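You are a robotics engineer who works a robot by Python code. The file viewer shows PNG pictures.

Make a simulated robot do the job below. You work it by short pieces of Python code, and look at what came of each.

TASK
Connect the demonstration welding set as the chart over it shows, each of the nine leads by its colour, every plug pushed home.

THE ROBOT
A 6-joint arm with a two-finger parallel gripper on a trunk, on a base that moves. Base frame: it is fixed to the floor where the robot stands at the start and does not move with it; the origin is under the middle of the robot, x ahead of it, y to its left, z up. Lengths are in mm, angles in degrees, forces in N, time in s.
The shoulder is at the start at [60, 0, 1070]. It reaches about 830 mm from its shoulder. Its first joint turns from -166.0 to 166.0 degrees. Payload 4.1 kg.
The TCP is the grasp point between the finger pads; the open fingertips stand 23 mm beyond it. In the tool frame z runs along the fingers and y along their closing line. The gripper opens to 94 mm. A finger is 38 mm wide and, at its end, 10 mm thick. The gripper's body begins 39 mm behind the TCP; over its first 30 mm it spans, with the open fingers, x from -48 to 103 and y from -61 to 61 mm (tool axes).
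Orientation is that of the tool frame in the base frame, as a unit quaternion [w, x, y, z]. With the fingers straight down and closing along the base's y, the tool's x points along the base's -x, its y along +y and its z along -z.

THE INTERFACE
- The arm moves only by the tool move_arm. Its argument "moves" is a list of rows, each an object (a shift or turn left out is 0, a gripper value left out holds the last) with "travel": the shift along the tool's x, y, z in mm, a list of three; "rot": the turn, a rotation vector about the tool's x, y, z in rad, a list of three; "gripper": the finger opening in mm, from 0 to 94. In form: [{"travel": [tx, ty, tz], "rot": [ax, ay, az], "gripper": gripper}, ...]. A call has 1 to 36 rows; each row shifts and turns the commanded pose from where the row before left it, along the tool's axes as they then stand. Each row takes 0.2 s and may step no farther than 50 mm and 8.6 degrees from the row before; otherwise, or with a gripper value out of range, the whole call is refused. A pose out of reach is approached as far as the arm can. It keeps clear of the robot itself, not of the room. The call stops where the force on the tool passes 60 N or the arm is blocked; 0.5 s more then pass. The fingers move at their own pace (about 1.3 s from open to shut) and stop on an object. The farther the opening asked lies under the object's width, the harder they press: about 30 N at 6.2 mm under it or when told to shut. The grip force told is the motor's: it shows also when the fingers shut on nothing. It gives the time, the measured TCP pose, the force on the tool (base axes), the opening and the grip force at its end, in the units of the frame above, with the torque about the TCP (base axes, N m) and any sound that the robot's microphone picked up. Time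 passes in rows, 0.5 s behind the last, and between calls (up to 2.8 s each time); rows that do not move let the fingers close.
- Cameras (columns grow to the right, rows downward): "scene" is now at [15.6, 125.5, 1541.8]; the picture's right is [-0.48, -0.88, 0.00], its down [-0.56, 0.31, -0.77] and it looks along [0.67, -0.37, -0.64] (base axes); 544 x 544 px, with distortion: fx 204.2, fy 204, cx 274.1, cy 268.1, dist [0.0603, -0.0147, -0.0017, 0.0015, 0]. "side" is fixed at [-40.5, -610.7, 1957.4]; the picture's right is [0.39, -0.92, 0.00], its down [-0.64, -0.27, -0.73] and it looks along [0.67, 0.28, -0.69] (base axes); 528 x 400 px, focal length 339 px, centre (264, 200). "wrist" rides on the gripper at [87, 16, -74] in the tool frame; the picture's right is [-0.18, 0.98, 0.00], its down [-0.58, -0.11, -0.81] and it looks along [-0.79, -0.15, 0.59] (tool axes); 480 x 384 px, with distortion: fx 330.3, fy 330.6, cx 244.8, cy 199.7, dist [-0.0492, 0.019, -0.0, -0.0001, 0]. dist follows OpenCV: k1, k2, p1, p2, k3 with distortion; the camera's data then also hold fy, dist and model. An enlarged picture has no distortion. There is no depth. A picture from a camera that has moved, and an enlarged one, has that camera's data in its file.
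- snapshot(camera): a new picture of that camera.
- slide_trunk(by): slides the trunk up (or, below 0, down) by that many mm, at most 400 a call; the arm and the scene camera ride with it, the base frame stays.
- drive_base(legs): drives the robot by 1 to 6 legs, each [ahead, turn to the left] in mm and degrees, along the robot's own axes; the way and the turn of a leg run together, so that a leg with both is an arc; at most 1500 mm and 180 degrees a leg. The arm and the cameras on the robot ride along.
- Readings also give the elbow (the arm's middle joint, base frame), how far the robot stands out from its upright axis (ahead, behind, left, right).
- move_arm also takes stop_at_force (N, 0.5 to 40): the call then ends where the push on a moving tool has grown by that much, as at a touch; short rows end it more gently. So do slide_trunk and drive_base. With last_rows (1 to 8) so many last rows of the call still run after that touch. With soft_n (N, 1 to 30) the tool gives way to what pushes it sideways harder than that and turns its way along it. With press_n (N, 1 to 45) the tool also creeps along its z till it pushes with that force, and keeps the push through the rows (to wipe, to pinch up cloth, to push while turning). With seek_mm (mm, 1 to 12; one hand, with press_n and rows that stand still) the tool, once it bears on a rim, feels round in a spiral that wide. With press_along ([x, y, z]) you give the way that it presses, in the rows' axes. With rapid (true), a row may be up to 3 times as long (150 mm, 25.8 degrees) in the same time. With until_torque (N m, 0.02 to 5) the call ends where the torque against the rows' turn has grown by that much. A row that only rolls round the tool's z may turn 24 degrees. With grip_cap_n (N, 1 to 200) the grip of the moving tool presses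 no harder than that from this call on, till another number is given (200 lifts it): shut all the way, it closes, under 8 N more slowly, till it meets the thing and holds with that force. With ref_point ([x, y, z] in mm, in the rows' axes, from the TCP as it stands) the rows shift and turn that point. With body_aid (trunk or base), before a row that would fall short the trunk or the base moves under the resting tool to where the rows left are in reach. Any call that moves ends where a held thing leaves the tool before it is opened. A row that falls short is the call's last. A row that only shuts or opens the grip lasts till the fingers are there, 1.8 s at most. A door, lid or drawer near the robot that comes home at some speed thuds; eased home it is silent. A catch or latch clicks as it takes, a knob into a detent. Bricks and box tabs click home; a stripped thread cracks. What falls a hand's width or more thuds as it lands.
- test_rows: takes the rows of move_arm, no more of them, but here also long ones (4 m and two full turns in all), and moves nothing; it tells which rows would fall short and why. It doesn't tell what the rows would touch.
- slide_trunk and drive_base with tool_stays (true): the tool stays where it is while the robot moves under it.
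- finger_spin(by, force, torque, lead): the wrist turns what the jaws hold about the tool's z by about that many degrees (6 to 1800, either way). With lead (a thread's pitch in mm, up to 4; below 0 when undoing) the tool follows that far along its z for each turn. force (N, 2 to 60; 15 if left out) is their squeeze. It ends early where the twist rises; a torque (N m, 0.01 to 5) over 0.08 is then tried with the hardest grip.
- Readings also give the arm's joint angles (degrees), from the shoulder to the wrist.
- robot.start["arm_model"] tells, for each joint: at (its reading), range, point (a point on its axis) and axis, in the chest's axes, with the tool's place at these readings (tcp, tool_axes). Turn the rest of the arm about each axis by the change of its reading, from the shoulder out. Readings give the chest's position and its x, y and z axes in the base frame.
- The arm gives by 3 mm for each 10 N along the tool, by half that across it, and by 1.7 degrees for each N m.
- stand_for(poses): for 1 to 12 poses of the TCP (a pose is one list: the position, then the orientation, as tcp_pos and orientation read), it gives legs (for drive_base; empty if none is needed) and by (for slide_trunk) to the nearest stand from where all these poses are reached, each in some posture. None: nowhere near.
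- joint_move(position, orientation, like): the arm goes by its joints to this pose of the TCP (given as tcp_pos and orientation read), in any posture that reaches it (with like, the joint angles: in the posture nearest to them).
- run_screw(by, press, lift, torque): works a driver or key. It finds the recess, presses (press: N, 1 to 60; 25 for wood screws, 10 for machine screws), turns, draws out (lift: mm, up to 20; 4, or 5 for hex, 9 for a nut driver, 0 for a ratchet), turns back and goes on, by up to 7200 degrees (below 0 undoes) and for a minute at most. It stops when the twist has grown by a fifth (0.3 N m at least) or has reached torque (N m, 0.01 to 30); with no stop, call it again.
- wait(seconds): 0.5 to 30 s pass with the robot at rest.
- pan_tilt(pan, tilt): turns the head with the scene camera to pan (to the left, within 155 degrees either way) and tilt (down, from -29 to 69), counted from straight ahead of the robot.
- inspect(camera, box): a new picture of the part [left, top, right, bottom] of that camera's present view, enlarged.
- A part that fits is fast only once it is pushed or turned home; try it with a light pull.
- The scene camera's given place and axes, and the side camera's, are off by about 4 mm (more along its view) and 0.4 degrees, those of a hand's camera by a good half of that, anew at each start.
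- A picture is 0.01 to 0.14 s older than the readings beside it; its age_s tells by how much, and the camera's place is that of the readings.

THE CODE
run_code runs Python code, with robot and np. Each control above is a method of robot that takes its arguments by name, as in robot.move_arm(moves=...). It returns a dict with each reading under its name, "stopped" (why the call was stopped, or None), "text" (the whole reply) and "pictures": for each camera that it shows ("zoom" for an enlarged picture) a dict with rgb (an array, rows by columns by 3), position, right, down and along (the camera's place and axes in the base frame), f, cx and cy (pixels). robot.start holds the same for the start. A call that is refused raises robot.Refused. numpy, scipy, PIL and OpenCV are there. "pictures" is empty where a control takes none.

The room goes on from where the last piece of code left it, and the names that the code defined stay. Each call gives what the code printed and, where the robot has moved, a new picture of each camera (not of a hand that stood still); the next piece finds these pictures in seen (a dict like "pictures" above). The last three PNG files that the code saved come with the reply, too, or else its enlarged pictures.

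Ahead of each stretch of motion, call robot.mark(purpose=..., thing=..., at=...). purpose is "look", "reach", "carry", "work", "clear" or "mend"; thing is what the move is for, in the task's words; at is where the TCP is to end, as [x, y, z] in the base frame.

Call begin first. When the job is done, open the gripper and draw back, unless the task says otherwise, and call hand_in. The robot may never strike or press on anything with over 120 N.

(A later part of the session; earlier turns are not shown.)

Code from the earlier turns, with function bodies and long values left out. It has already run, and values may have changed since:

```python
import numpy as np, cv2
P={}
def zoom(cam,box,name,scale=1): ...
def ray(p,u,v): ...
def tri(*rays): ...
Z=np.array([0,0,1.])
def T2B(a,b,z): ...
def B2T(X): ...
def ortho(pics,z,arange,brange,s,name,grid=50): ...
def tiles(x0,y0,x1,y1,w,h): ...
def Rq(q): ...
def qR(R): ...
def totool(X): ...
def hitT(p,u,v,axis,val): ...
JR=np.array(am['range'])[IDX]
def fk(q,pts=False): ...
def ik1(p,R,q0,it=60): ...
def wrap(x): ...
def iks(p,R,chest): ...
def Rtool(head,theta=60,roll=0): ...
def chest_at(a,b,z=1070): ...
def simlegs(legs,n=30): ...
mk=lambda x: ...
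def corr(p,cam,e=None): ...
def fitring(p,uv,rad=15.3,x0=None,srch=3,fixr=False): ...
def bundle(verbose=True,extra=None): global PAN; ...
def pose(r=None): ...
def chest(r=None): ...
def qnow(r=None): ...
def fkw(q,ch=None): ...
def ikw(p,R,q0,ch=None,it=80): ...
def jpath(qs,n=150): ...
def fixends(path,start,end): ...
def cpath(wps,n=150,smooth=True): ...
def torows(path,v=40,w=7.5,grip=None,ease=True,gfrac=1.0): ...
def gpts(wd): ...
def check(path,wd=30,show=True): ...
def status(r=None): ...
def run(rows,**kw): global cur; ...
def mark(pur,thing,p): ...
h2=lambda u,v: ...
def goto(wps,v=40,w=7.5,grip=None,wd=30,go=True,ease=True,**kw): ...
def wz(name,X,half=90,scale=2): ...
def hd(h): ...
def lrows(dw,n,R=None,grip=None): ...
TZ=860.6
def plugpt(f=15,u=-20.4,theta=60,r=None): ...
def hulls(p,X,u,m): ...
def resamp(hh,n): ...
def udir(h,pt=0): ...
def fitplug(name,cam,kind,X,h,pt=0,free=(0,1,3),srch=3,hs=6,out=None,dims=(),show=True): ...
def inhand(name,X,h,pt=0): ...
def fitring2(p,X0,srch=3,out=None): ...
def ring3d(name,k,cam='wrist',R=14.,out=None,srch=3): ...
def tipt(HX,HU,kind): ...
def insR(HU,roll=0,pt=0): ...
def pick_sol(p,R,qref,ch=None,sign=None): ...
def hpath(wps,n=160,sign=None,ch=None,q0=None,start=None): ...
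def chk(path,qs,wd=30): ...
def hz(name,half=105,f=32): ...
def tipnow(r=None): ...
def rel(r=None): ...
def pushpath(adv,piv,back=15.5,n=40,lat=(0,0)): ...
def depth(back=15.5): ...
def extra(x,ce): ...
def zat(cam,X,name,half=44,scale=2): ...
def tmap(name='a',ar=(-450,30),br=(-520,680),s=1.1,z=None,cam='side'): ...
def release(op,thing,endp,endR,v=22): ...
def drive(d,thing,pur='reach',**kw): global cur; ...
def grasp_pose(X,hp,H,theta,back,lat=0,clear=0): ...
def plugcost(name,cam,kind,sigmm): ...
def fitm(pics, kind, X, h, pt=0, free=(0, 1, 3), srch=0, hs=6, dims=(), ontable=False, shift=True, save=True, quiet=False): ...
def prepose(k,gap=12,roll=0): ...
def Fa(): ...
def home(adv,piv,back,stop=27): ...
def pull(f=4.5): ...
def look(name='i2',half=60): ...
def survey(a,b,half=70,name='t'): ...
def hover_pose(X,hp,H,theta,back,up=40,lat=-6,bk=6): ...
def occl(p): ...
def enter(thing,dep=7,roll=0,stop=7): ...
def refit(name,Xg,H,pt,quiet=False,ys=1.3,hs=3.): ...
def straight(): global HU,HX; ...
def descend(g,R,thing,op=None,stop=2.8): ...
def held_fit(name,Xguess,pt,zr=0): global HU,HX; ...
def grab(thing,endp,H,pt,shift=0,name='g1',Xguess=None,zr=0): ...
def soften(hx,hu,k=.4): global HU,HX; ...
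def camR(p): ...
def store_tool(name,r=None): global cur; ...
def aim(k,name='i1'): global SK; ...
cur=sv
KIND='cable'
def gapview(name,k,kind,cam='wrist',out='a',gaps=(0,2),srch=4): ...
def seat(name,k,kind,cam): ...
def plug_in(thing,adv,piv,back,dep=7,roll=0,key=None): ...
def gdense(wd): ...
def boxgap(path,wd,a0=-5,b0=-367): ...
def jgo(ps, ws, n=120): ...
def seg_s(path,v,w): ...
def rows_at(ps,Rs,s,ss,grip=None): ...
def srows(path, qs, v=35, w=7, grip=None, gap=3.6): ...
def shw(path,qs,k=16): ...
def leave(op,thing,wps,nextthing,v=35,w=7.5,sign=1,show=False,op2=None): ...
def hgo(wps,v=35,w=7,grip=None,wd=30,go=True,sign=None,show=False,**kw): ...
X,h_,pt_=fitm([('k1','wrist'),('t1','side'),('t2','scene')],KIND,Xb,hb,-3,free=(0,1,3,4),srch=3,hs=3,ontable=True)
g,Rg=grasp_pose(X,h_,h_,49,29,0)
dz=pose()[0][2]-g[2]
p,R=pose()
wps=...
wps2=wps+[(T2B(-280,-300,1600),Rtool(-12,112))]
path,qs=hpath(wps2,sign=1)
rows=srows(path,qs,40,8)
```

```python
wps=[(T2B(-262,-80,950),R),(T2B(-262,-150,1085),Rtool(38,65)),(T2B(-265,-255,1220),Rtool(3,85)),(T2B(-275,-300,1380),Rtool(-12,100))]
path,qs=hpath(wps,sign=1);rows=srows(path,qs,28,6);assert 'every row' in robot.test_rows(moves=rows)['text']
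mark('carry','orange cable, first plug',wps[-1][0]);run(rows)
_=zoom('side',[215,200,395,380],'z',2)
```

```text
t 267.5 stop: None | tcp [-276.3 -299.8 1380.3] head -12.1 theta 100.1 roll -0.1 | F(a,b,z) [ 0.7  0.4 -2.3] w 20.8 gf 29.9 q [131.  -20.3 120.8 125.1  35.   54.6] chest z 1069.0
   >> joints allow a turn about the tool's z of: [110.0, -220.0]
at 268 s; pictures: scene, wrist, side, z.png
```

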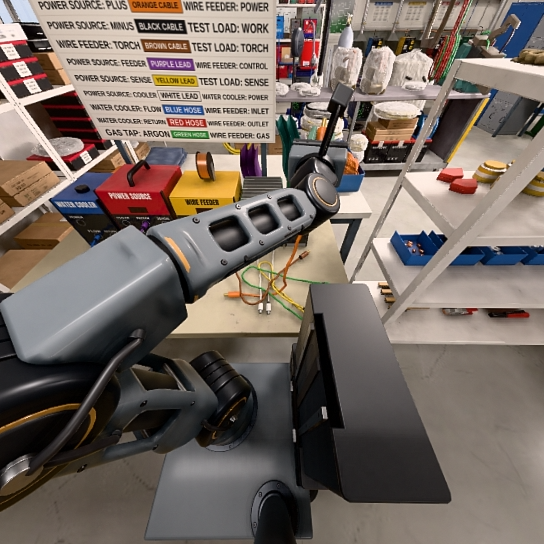

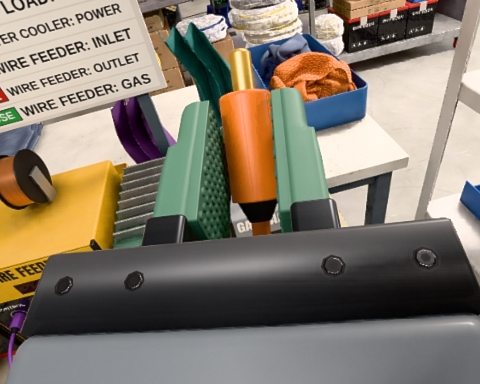

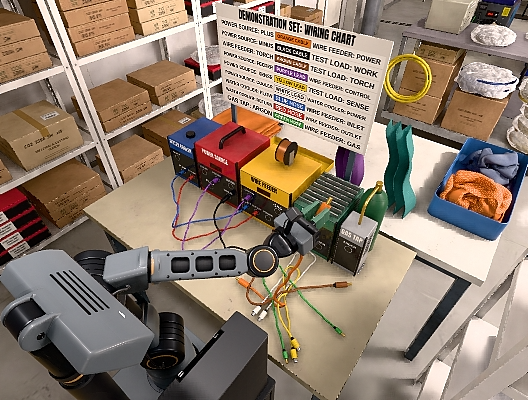

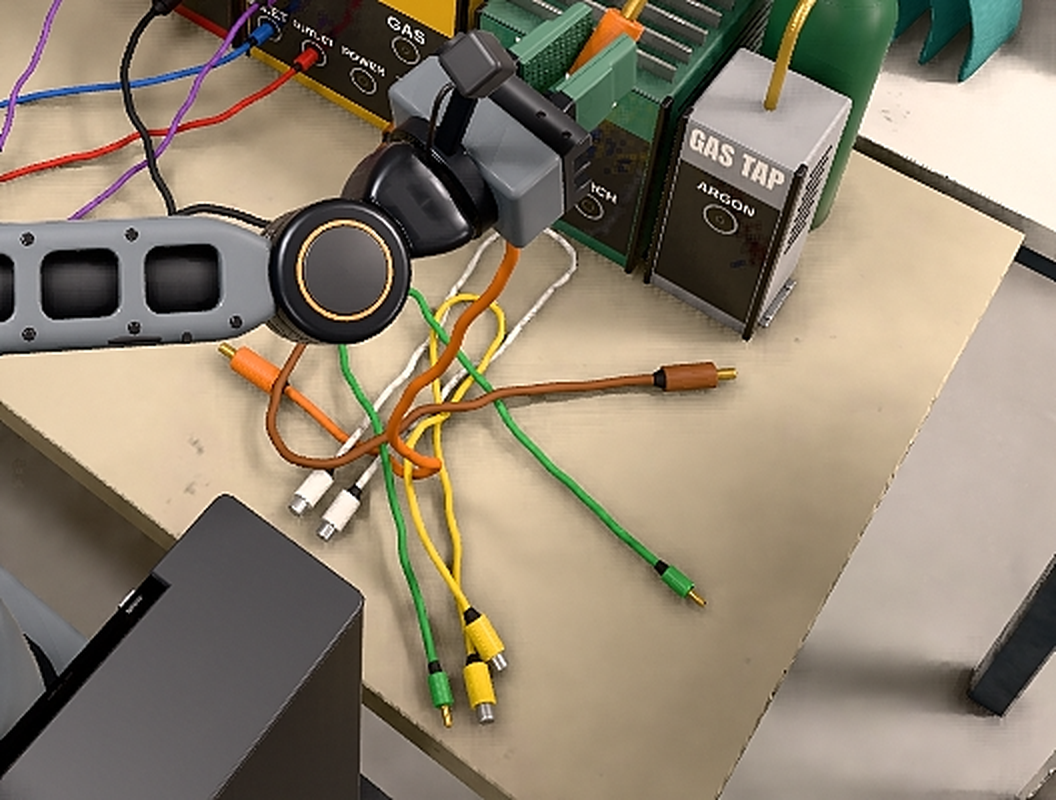

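```python
_=tmap(br=(-520,100),s=2.0)
_=zoom('scene',[215,230,335,350],'z2',2)
```

```text
at 268 s; pictures: a.png, z2.png
```

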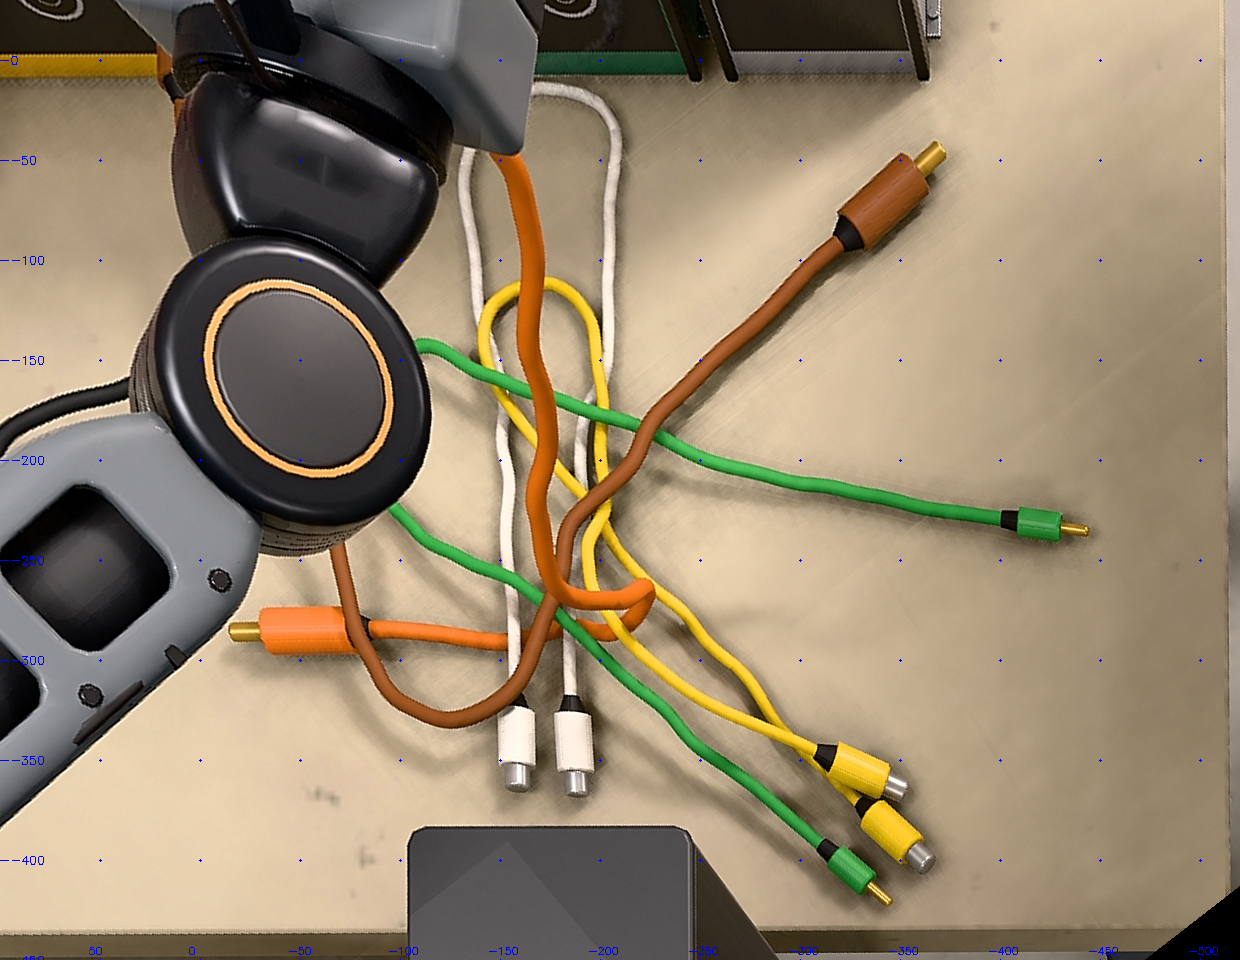

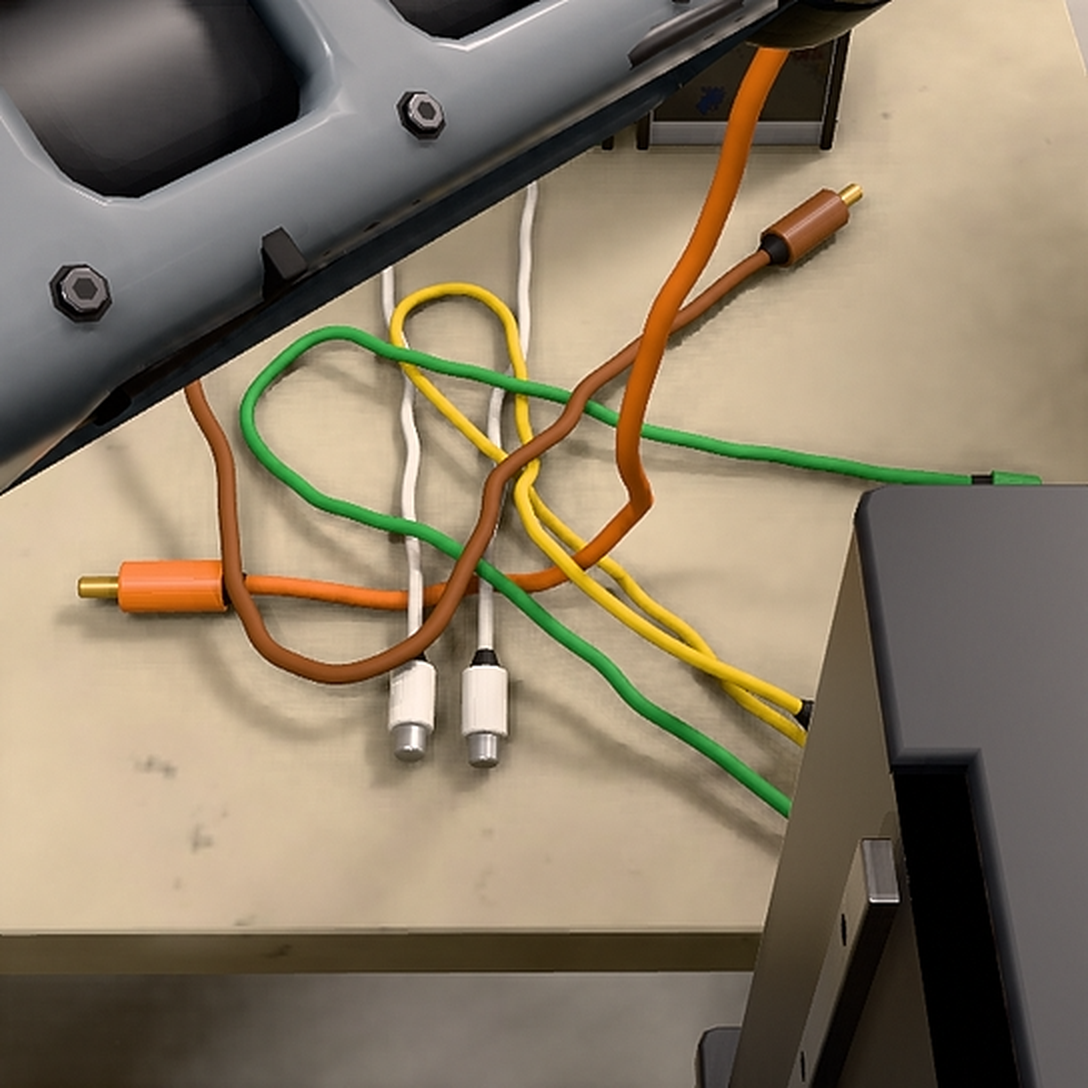

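```python
wps=[(T2B(-268,-325,1500),None),(T2B(-262,-330,1630),Rtool(-18,112))]
path,qs=hpath(wps,sign=1);shw(path,qs,40);rows=srows(path,qs,16,4);t=robot.test_rows(moves=rows)['text'];print(len(rows),t)
if 'every row' in t:
    mark('carry','orange cable, first plug',wps[-1][0]);run(rows)
    _=zoom('side',[215,200,395,380],'z',2);_=zoom('scene',[215,210,355,350],'z2',2)
```

```text
[[-276.3 -299.8 1380.3  -12.1  100.1  130.9  -20.3  120.7  125.    35.    54.7]
 [-271.4 -316.2 1442.1  -13.2  101.4  132.2  -17.7  108.8  114.4   31.2   67.6]
 [-267.8 -325.3 1504.6  -14.7  103.5  132.2  -14.6   96.5  103.8   27.4   80.5]
 [-265.  -329.  1567.7  -16.4  106.9  131.2  -10.5   83.4   93.1   23.6   93.4]
 [-262.  -330.  1630.   -18.   112.   129.6   -5.    68.9   82.7   19.9  106. ]]
18 every row is in reach
t 271.6 stop: None | tcp [-260.2 -332.3 1627.6] head -17.9 theta 112.0 roll -0.1 | F(a,b,z) [ 0.3 -0.  -1.7] w 20.8 gf 30.5 q [129.9  -4.8  69.1  84.2  20.2 104.6] chest z 1069.0
   >> joints allow a turn about the tool's z of: [60.0, -280.0]
at 272 s; pictures: scene, wrist, side, z.png, z2.png
```

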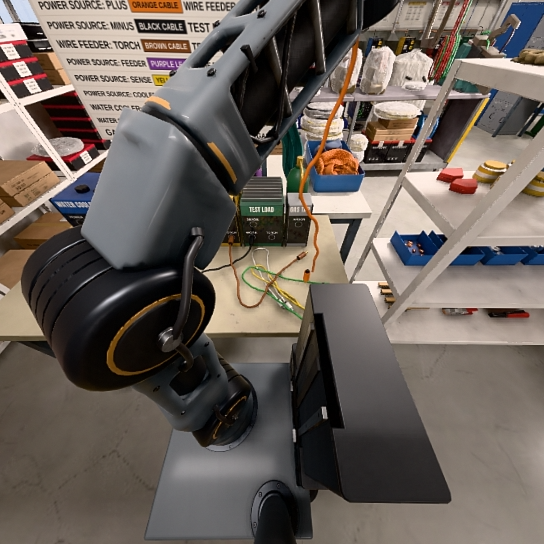

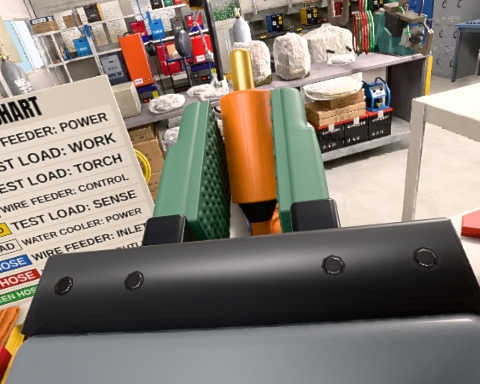

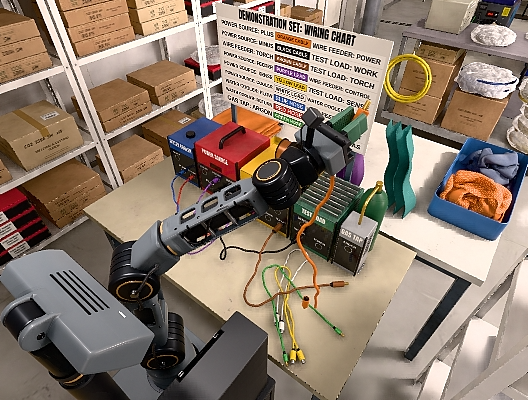

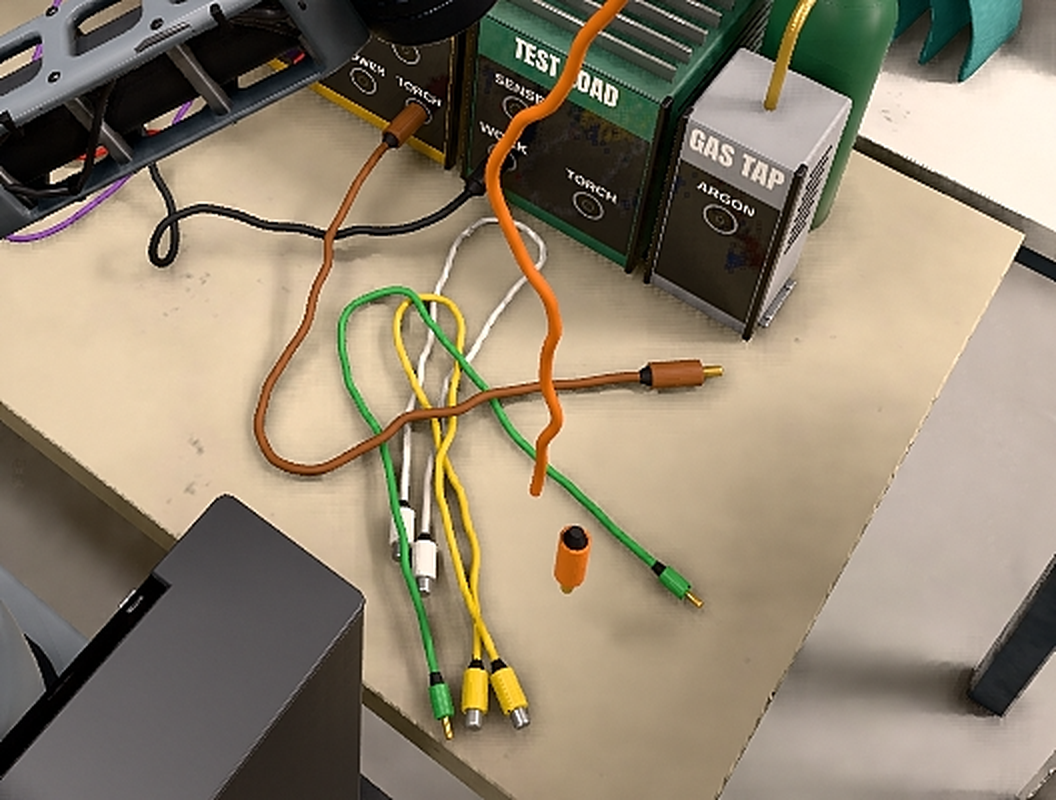

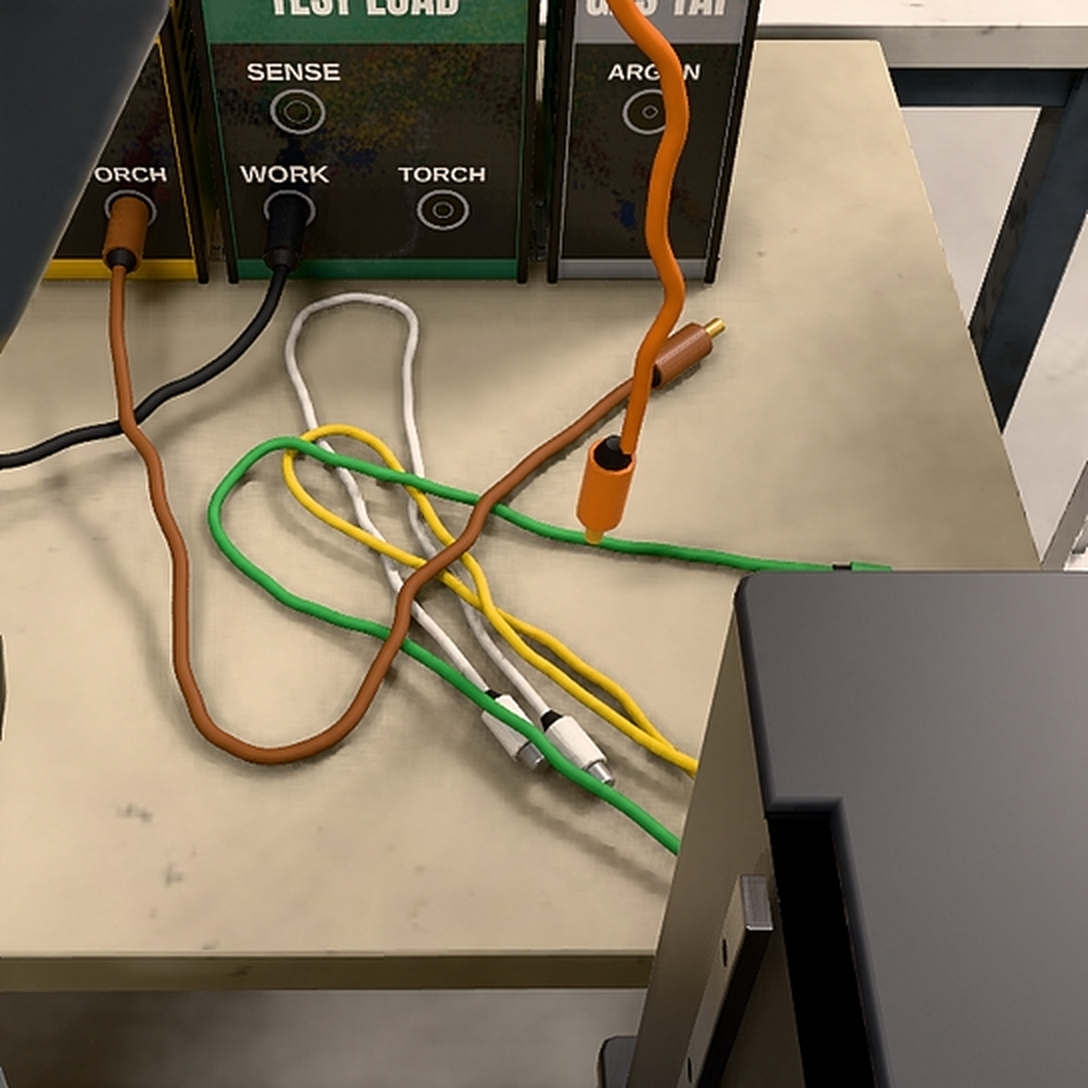

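```python
_=tmap()
ps_=corr(P['z'],'side');pc_=corr(P['z2'],'scene')
k1=ps_['rgb'].shape[1]/1056;k2=pc_['rgb'].shape[1]/1088
```

```text
at 278 s; pictures: a.png
```

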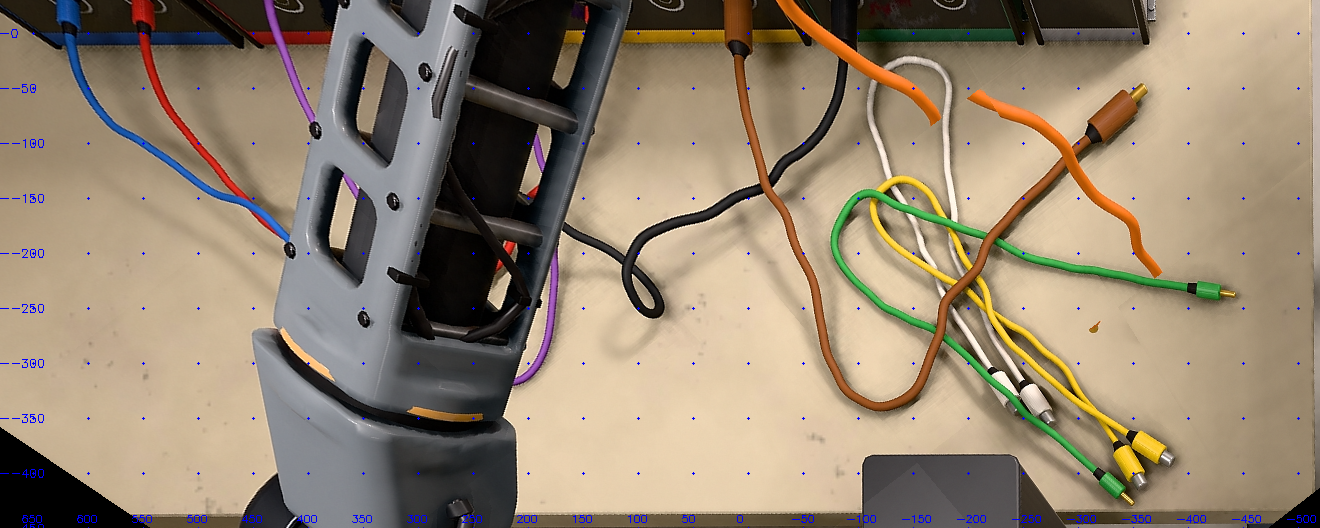

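```python
print(JR)
def findcol(p,box,f):
    im=p['rgb'].astype(int);m=f(im[...,0],im[...,1],im[...,2]);mm=np.zeros_like(m);mm[box[1]:box[3],box[0]:box[2]]=True;m&=mm
    er=cv2.erode(m.astype(np.uint8),np.ones((3,3),np.uint8));ys,xs=np.nonzero(er)
    if len(ys)==0: return None
    k=ys>ys.max()-6;return xs[k].mean(),ys[k].mean()
fo=lambda r,g,b:(r>170)&(g>60)&(g<140)&(b<70)
for i in range(4):
    s1=robot.snapshot(camera='side');s2=robot.snapshot(camera='scene')
    a_=findcol(s1['pictures']['side'],(270,270,340,340),fo);b_=findcol(s2['pictures']['scene'],(270,255,340,300),fo)
    print(s1.get('time'),a_,b_)
    if a_ and b_:
        X_,e=tri(ray(corr(s1['pictures']['side'],'side'),*a_),ray(corr(s2['pictures']['scene'],'scene'),*b_));print(B2T(X_),e)
```

```text
[[-164.  164.]
 [ -84.  118.]
 [   2.  147.]
 [-164.  164.]
 [-115.  115.]
 [-172.  172.]]
None None None
None (np.float64(299.57142857142856), np.float64(303.57142857142856)) (np.float64(312.0), np.float64(279.0))
[-338.  -318.1 1053.3] [13.763525562343505, 13.763525562343693]
None (np.float64(321.4), np.float64(322.6)) None
None (np.float64(321.8), np.float64(325.2)) None
at 282 s; pictures: none, as the robot has not moved
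```

```python
drive(330,'orange cable, first plug','carry',stop_at_force=15)
```

```text
t 289.2 stop: None | tcp [-261.9   -5.  1629. ] head -17.9 theta 111.9 roll -0.1 | F(a,b,z) [-0.4 -0.4 -1.8] w 20.8 gf 30.3 q [129.9  -4.8  69.2  84.3  20.2 104.4] chest z 1069.6
base [-647.3  175.2 1069.6] [281.8, 48.4, 75.1]
at 289 s; pictures: scene, wrist, side
```

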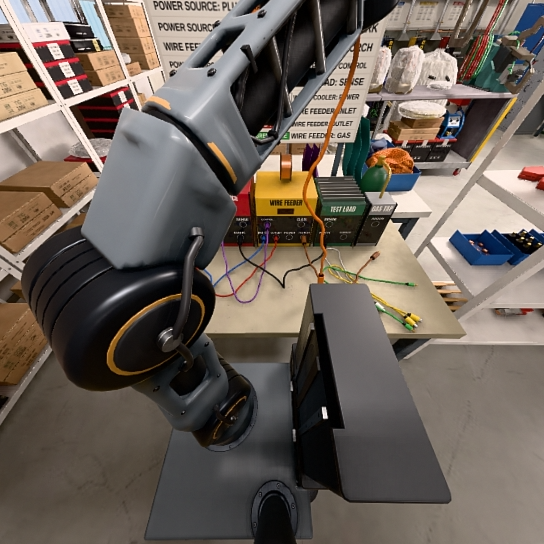

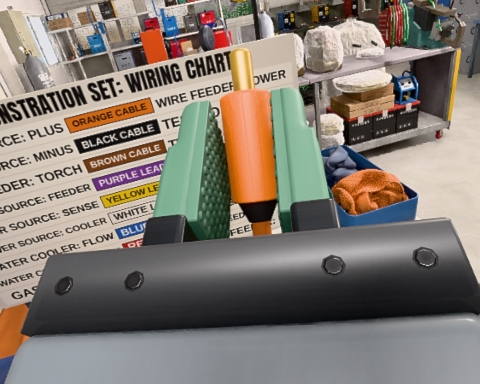

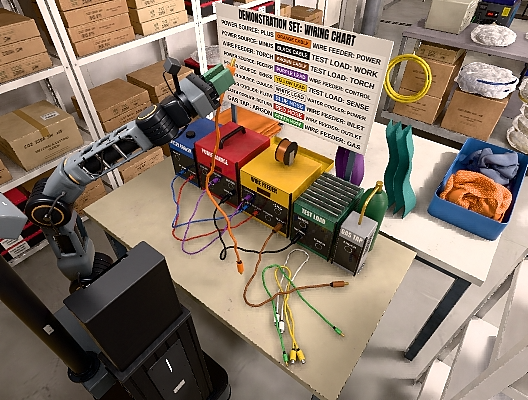

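```python
for roll in(0,-4,-8):
    pre=prepose('PS.PLUS',roll=roll);print(roll,iks(*pre,chest()))
pre=prepose('PS.PLUS',roll=-4)
w1=[(T2B(-282,0,1565),Rtool(-16,106)),(T2B(-286,90,1490),Rtool(-10,97)),(T2B(-280,185,1400),Rtool(-5,85))]
w2=[(T2B(-265,290,1290),None),(T2B(-225,368,1170),None),(T2B(-140,384,1030),None),pre]
path,qs=hpath(w1+w2,sign=1,n=240);chk(path,qs,21);shw(path,qs,16)
rows=srows(path,qs,26,6);print(len(rows),robot.test_rows(moves=rows[:36])['text'])
```

```text
0 [array([  72.3,   39. ,  102.1, -125.3,   16.7,  -41.8]), array([ 72.3,  39. , 102.1,  54.7, -16.7, 138.2])]
-4 [array([  71.2,   39.4,  101.4, -116.9,   19. ,  -52.3]), array([ 71.2,  39.4, 101.4,  63.1, -19. , 127.7])]
-8 [array([  70.1,   39.9,  100.6, -110.7,   21.7,  -60.6]), array([ 70.1,  39.9, 100.6,  69.3, -21.7, 119.4])]
panel gap f/b, table gap f/b [32.5 44.  44.9 70.7] limit margin 13.8 j1 max 133 end q [ 71.2  39.4 101.4  63.1 -19.  127.7]
[[-261.9   -5.  1629.   -17.9  111.9  130.    -4.8   69.    83.5   20.3  105.2]
 [-281.3   -1.5 1570.7  -16.1  106.6  133.4  -12.4   84.5   91.2   25.8   96.7]
 [-284.7   32.4 1529.1  -14.   101.9  129.8  -18.8   94.9   88.6   24.7   98.1]
 [-286.    86.9 1492.7  -10.2   97.3  122.2  -25.3  103.8   80.9   21.7  102.8]
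 [-284.6  131.3 1452.1   -8.2   90.1  113.1  -29.6  109.8   57.3   17.4  123.8]
 [-281.   174.6 1410.3   -6.2   85.6  102.6  -32.2  116.3   30.6   12.1  149.5]
 [-276.9  217.6 1368.1   -0.7   83.3   94.9  -33.3  123.    29.     8.   151. ]
 [-271.7  260.  1325.1    4.8   80.5   87.5  -32.4  128.3   29.2    4.2  150.9]
 [-262.7  297.8 1280.1    9.3   76.7   81.2  -28.9  131.7   29.8    0.5  150.5]
 [-250.1  336.9 1232.3   13.3   72.    75.3  -22.5  133.2   31.    -3.1  149.7]
 [-231.3  365.  1182.8   15.1   66.9   71.6  -13.9  132.5   33.    -6.5  148.3]
 [-204.1  373.  1132.3   13.6   62.    70.9   -4.   129.9   36.1   -9.6  146.1]
 [-172.7  379.  1080.5   11.3   57.6   70.6    7.1  125.2   40.5  -12.5  143.1]
 [-139.8  384.  1029.6    8.5   54.2   70.4   18.2  118.8   46.4  -15.   139.1]
 [-105.1  384.6  980.8    4.7   51.8   70.6   29.2  110.7   54.1  -17.3  133.8]
 [ -70.2  380.7  936.2    0.2   50.2   71.2   39.4  101.4   63.1  -19.   127.7]]
crossing joint5 1.4 -> -1.3, joint4 30, step 46 mm
36 every row is in reach
at 292 s; pictures: scene, wrist, side
```

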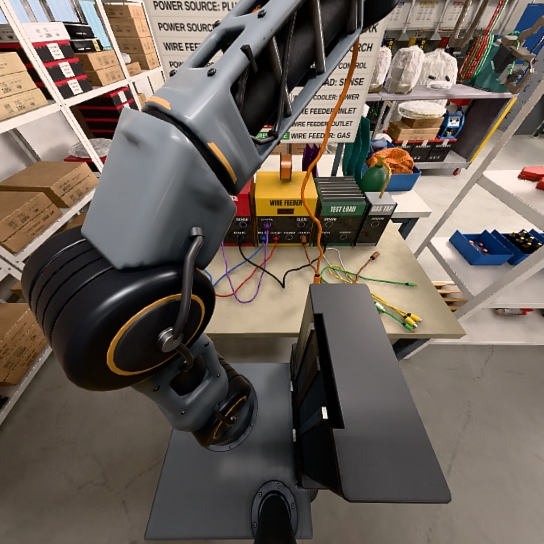

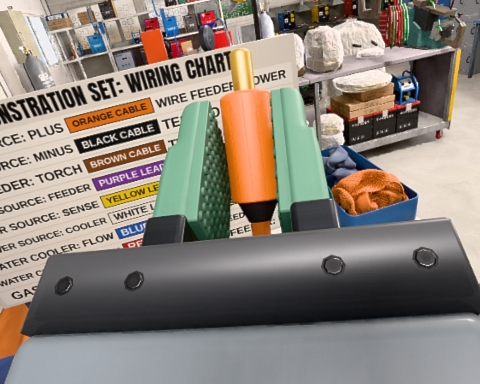

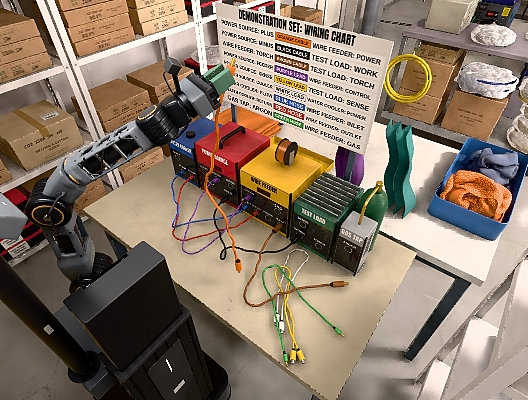

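```python
sc=robot.snapshot(camera='scene')['pictures']['scene'];hp_=np.array(sc['position']);print('head cam',B2T(hp_),'elbow',B2T(cur['elbow']) if 'elbow' in cur else [k for k in cur])
def elbows(qs):
    cp,cR=chest();return np.array([cp+cR@fk(q,True)[2][2] for q in qs])
e=elbows(qs);d=np.linalg.norm(e-hp_,axis=1);print(d.min(),B2T(e[d.argmin()]),B2T(e[0]),d[0])
qe=pick_sol(*pre,qnow(),sign=1)
ps=[T2B(-282,0,1565),T2B(-280,90,1490),T2B(-250,185,1400),T2B(-225,240,1340),T2B(-205,300,1265),T2B(-180,368,1150),T2B(-130,386,1030),pre[0]]
ws=[(84,24,102),(76,18,106),(76,8,104),(80,-8,100),(82,-16,100),(78,-19,108),(70,-19,118),qe[3:]]
path,qs=jgo(ps,ws,n=240);chk(path,qs,21);shw(path,qs,16)
e=elbows(qs);d=np.linalg.norm(e-hp_,axis=1);print(d.min(),B2T(e[d.argmin()]))
rows=srows(path,qs,27,6);print(len(rows),robot.test_rows(moves=rows[:36])['text'])
```

```text
head cam [-734.1  114.  1530. ] elbow [-641.9  228.8 1384.8]
185.2327614293169 [-714.5  215.  1376. ] [-639.6  228.8 1383.7] 208.60241963684183
panel gap f/b, table gap f/b [32.5 44.  44.9 70.7] limit margin 22.5 j1 max 133 end q [ 71.2  39.4 101.4  63.1 -19.  127.7]
[[-261.9   -5.  1629.   -17.9  111.9  130.    -4.8   69.    83.5   20.3  105.2]
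 [-281.2   -1.8 1571.7  -18.   104.9  132.6  -12.4   83.4   84.    23.9  102.1]
 [-283.4   30.6 1530.5  -16.2  100.3  128.8  -18.5   93.6   80.8   22.4  103.6]
 [-280.7   84.2 1494.9  -12.4   96.9  120.6  -24.5  102.6   76.1   18.5  106. ]
 [-271.5  127.2 1456.1   -8.1   93.8  112.8  -27.4  109.7   76.    14.9  105.6]
 [-256.4  168.7 1416.4   -4.1   90.3  104.5  -27.8  115.    76.    10.4  104.5]
 [-239.7  208.1 1375.8   -2.8   86.9   94.9  -26.4  119.1   77.2    1.8  102.2]
 [-222.9  245.5 1333.5   -3.7   82.8   85.2  -22.9  121.7   80.3   -9.   100. ]
 [-210.8  282.4 1289.    -2.4   77.8   78.5  -18.6  123.4   81.7  -14.4  100. ]
 [-200.2  316.9 1241.8    0.2   72.4   73.5  -13.3  124.2   81.7  -17.   100.6]
 [-191.6  351.4 1192.1    2.8   67.2   69.2   -7.   124.4   80.   -18.5  104.3]
 [-176.6  369.6 1140.7    3.6   62.1   67.8    0.8  123.1   77.5  -19.   108.7]
 [-155.4  378.1 1086.4    3.8   57.3   67.9   10.   120.    74.1  -19.   113.1]
 [-131.2  385.7 1032.5    3.7   53.6   68.3   19.8  115.3   70.2  -19.   117.8]
 [-102.3  386.8  981.8    2.4   51.2   69.4   29.8  109.    66.5  -19.   122.7]
 [ -70.2  380.7  936.2    0.2   50.2   71.2   39.4  101.4   63.1  -19.   127.7]]
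188.39024513538743 [-706.3  221.8 1378. ]
crossing joint5 4.1 -> -3.9, joint4 77, step 37 mm
35 every row is in reach
at 296 s; pictures: scene, wrist, side
```

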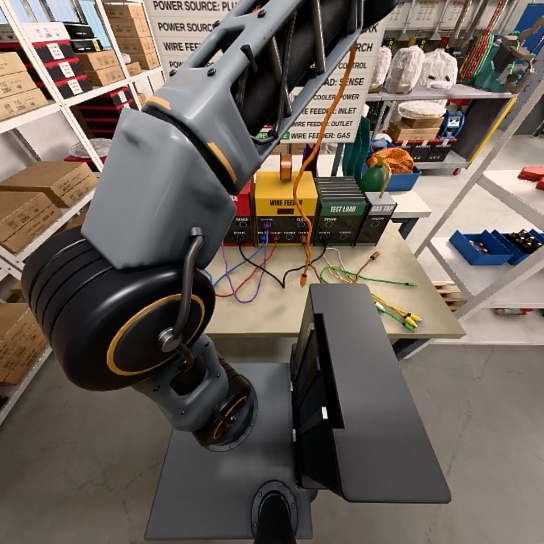

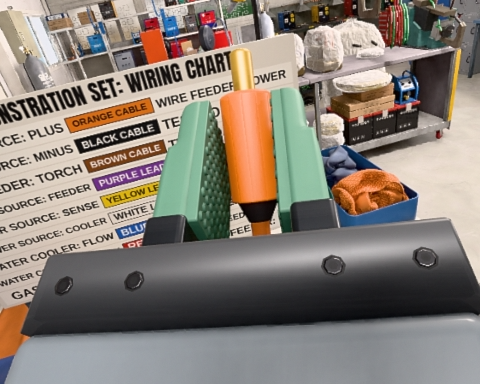

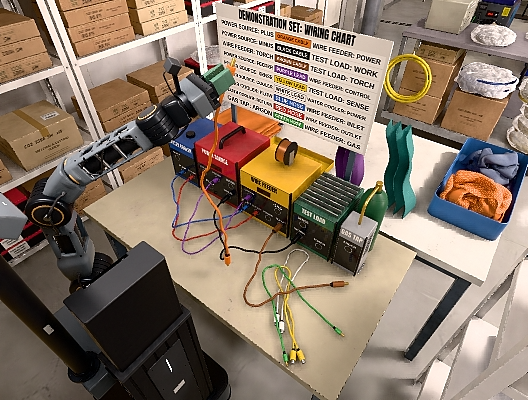

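```python
path,qs=jgo([T2B(-288,-5,1570),T2B(-295,50,1520),T2B(-285,150,1440)],[(84,24,102),(80,21,104),(76,12,105)],n=160)
rows=srows(path,qs,13,4);t=robot.test_rows(moves=rows)['text'];print(len(rows),t)
if 'every row' in t:
    mark('carry','orange cable, first plug',path[-1][0]);run(rows)
    _=zoom('side',[165,190,325,330],'z',2)
```

```text
23 every row is in reach
t 303.2 stop: None | tcp [-286.3  150.  1439.5] head -7.2 theta 93.8 roll 0.2 | F(a,b,z) [-0.   0.1 -0.3] w 20.8 gf 29.8 q [108.8 -31.6 115.2  78.1  11.5 103.1] chest z 1069.6
   >> joints allow a turn about the tool's z of: [70.0, -280.0]
at 303 s; pictures: scene, wrist, side, z.png
```

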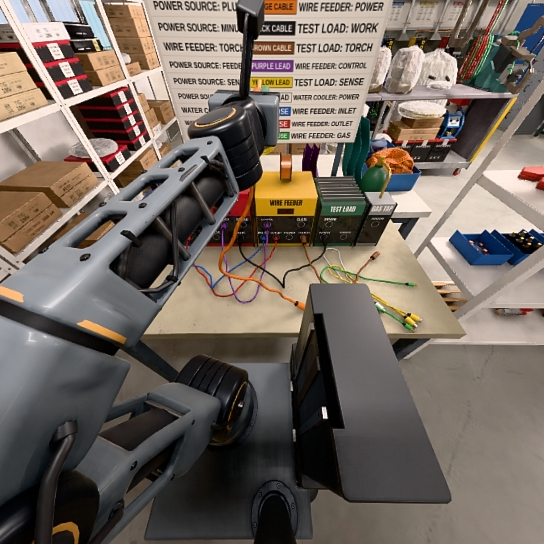

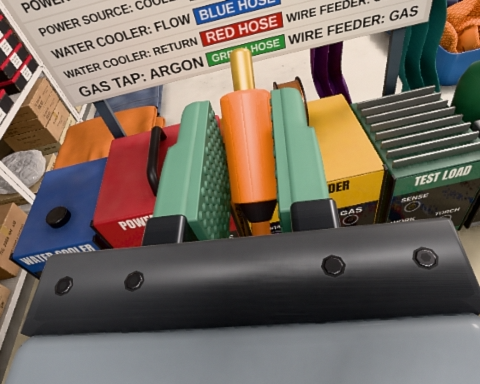

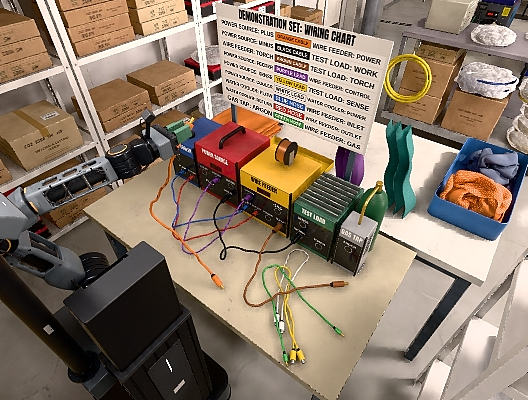

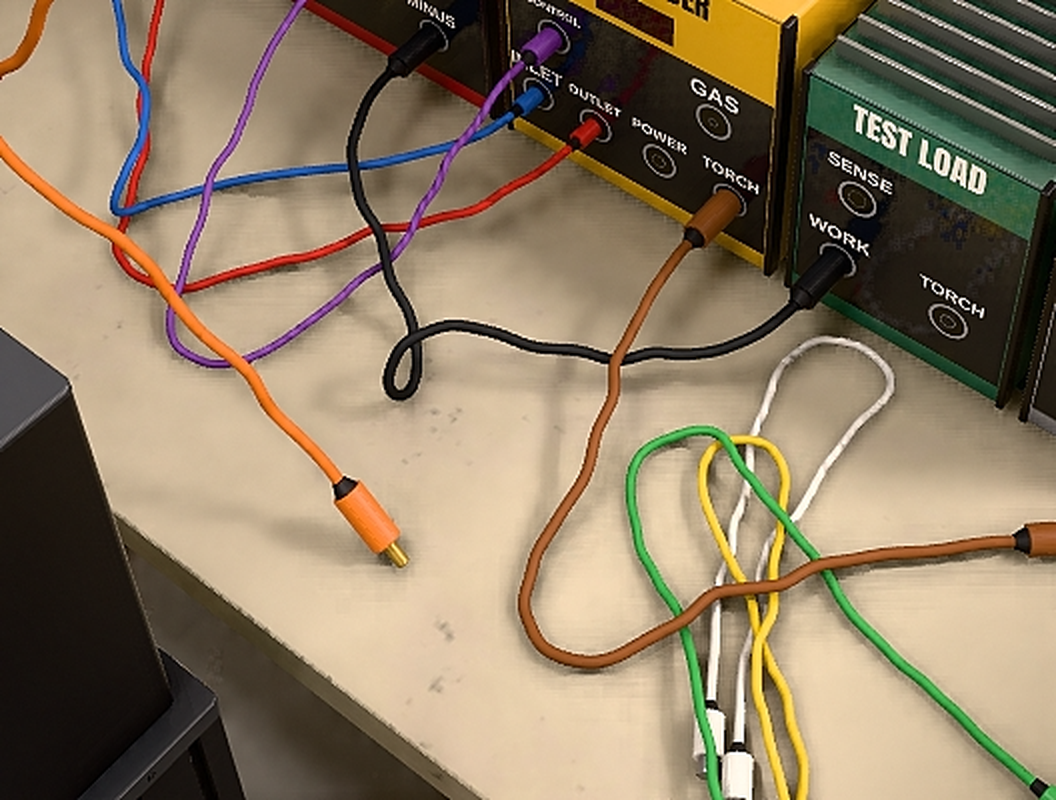

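```python
qe=pick_sol(*pre,qnow(),sign=1)
ps=[T2B(-262,190,1385),T2B(-238,240,1325),T2B(-215,305,1245),T2B(-185,372,1140),T2B(-130,388,1025),pre[0]]
ws=[(78,6,103),(80,-8,100),(82,-16,100),(78,-19,108),(70,-19,118),qe[3:]]
path,qs=jgo(ps,ws,n=240);chk(path,qs,21)
rows=srows(path,qs,27,6);t=robot.test_rows(moves=rows[:36])['text'];print(len(rows),t)
if 'every row' in t:
    mark('carry','orange cable, first plug',pre[0]);run(rows)
    if np.linalg.norm(pose()[0]-pre[0])<7: hx,hu=aim('PS.PLUS')
```

```text
panel gap f/b, table gap f/b [32.5 44.  44.9 70.7] limit margin 20.1 j1 max 109 end q [ 71.1  39.5 101.3  63.3 -19.1 127.6]
crossing joint5 3.6 -> -4.0, joint4 78, step 39 mm
26 every row is in reach
t 309.0 stop: None | tcp [-70.9 379.3 934.1] head 0.5 theta 49.9 roll -4.0 | F(a,b,z) [-0.4 -0.3 -0.8] w 20.8 gf 30.1 q [ 71.4  39.5 101.4  63.  -18.6 127.4] chest z 1069.6
   >> joints allow a turn about the tool's z of: [40.0, -300.0]
i1 PS.PLUS on plane [ -7.9 378.9 920.8] r 13.58 hw 1.14 score 68 by size [ -7.1 379.  919.1]
i1 [7.39, 0.09, 35.88] [0.642, -0.023, 0.766] corner ahead of barrel -2.4 score 3.68
tip moved in hand [-0.  -0.6 -0. ] tip rel [-12.3  -1.2  -1.5]
at 309 s; pictures: scene, wrist, side, i1.png
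```

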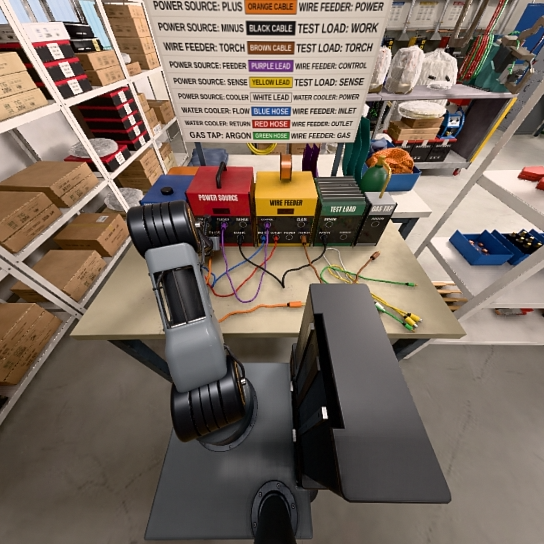

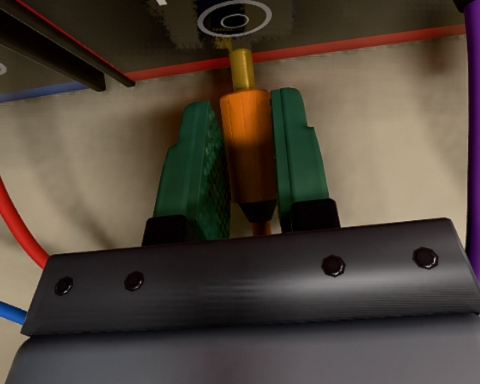

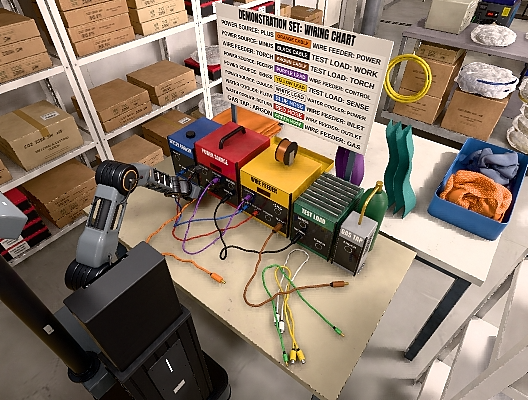

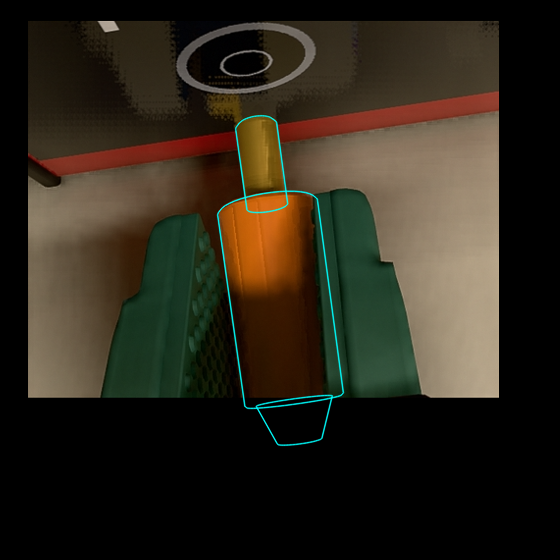

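```python
soften(hx,hu)
plug_in('orange cable, first plug',22.5,2,29,dep=9,roll=-7,key='PS.PLUS')
```

```text
t 311.3 stop: None | tcp [-49.5 382.  935.8] head -0.4 theta 50.5 roll -7.4 | F(a,b,z) [-4.7  0.3 -3. ] w 20.8 gf 30.2 q [ 70.9  42.6  95.7  74.3 -20.6 114.5] chest z 1069.6
   >> joints allow a turn about the tool's z of: [60.0, -290.0]
tip rel [ 7.8  0.6 -0.4]
t 313.8 stop: None | tcp [-40.1 380.  935.8] head -0.1 theta 51.2 roll -7.3 | F(a,b,z) [-29.    0.3  -0.8] w 20.8 gf 30.0 q [ 71.4  44.3  93.   74.5 -19.9 113.2] chest z 1069.6
   >> joints allow a turn about the tool's z of: [50.0, -290.0]
   >> heard: snap
depth [17.5 -1.3 -0.4] [0.17, 0.62, 0.03]
t 315.0 stop: None | tcp [-40.6 381.6 934.1] head -0.3 theta 52.3 roll -7.2 | F(a,b,z) [ 5.4  0.5 -2.9] w 20.8 gf 30.2 q [ 71.1  43.7  94.5  69.  -21.  119. ] chest z 1070.3
   >> mean force: [4.54, 0.25, -1.03]
   >> joints allow a turn about the tool's z of: [50.0, -290.0]
[-0.9  1.7]
at 315 s; pictures: scene, wrist, side, i2.png
```

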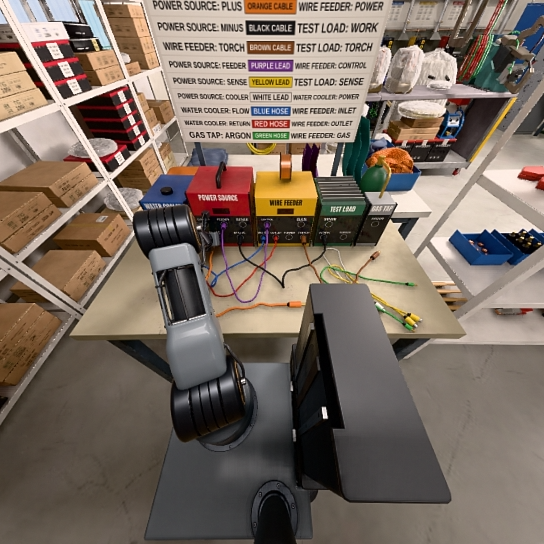

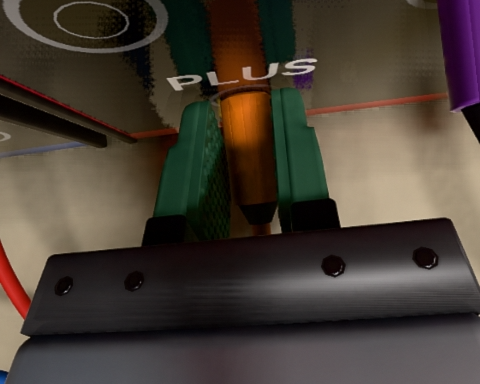

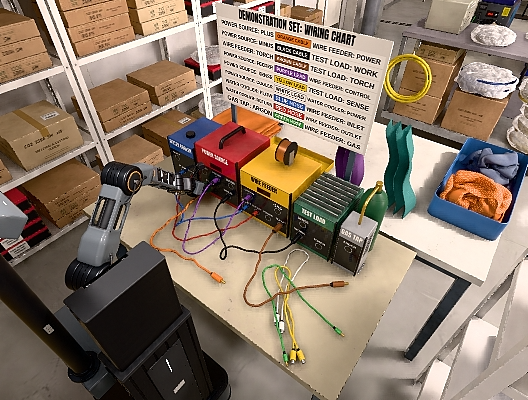

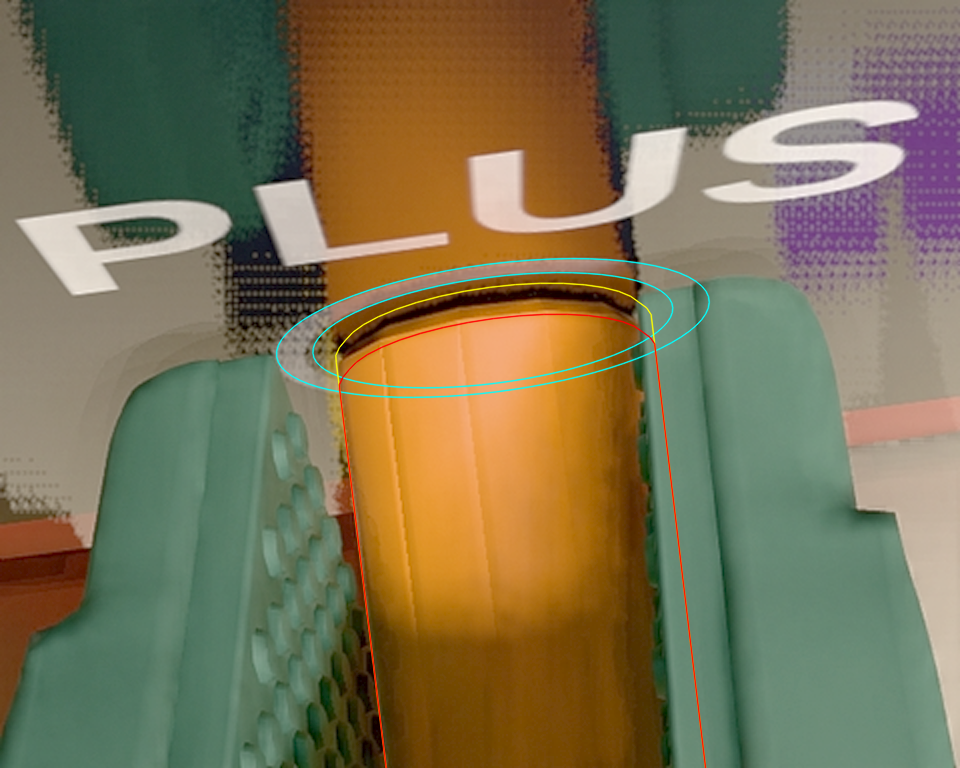

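```python
survey(-330,50,100)
Xb,hb,pb_=fitm([('t1','side'),('t2','scene')],KIND,T2B(-335,12,TZ+11),-88,0,free=(0,1,3,4),srch=9,hs=6,ontable=True)
for H in(hb,hb+10):
    print(iks(*grasp_pose(Xb,hb,H,55,28),chest()))
```

```text
t1 barrel front [-330.    17.5  872.3] head -89.1 pitch 1.0 score 10.17 {} [1.  0.1]
[array([ 96.8,  33.6, 133.2, -88.1,  54.3, -16.1]), array([ 96.8,  33.6, 133.2,  91.9, -54.3, 163.9])]
[array([  98. ,   31.9,  138.2, -101.7,   52.4,  -11.8]), array([ 98. ,  31.9, 138.2,  78.3, -52.4, 168.2])]
at 315 s; pictures: survey_t.png, fit_t1.png
```

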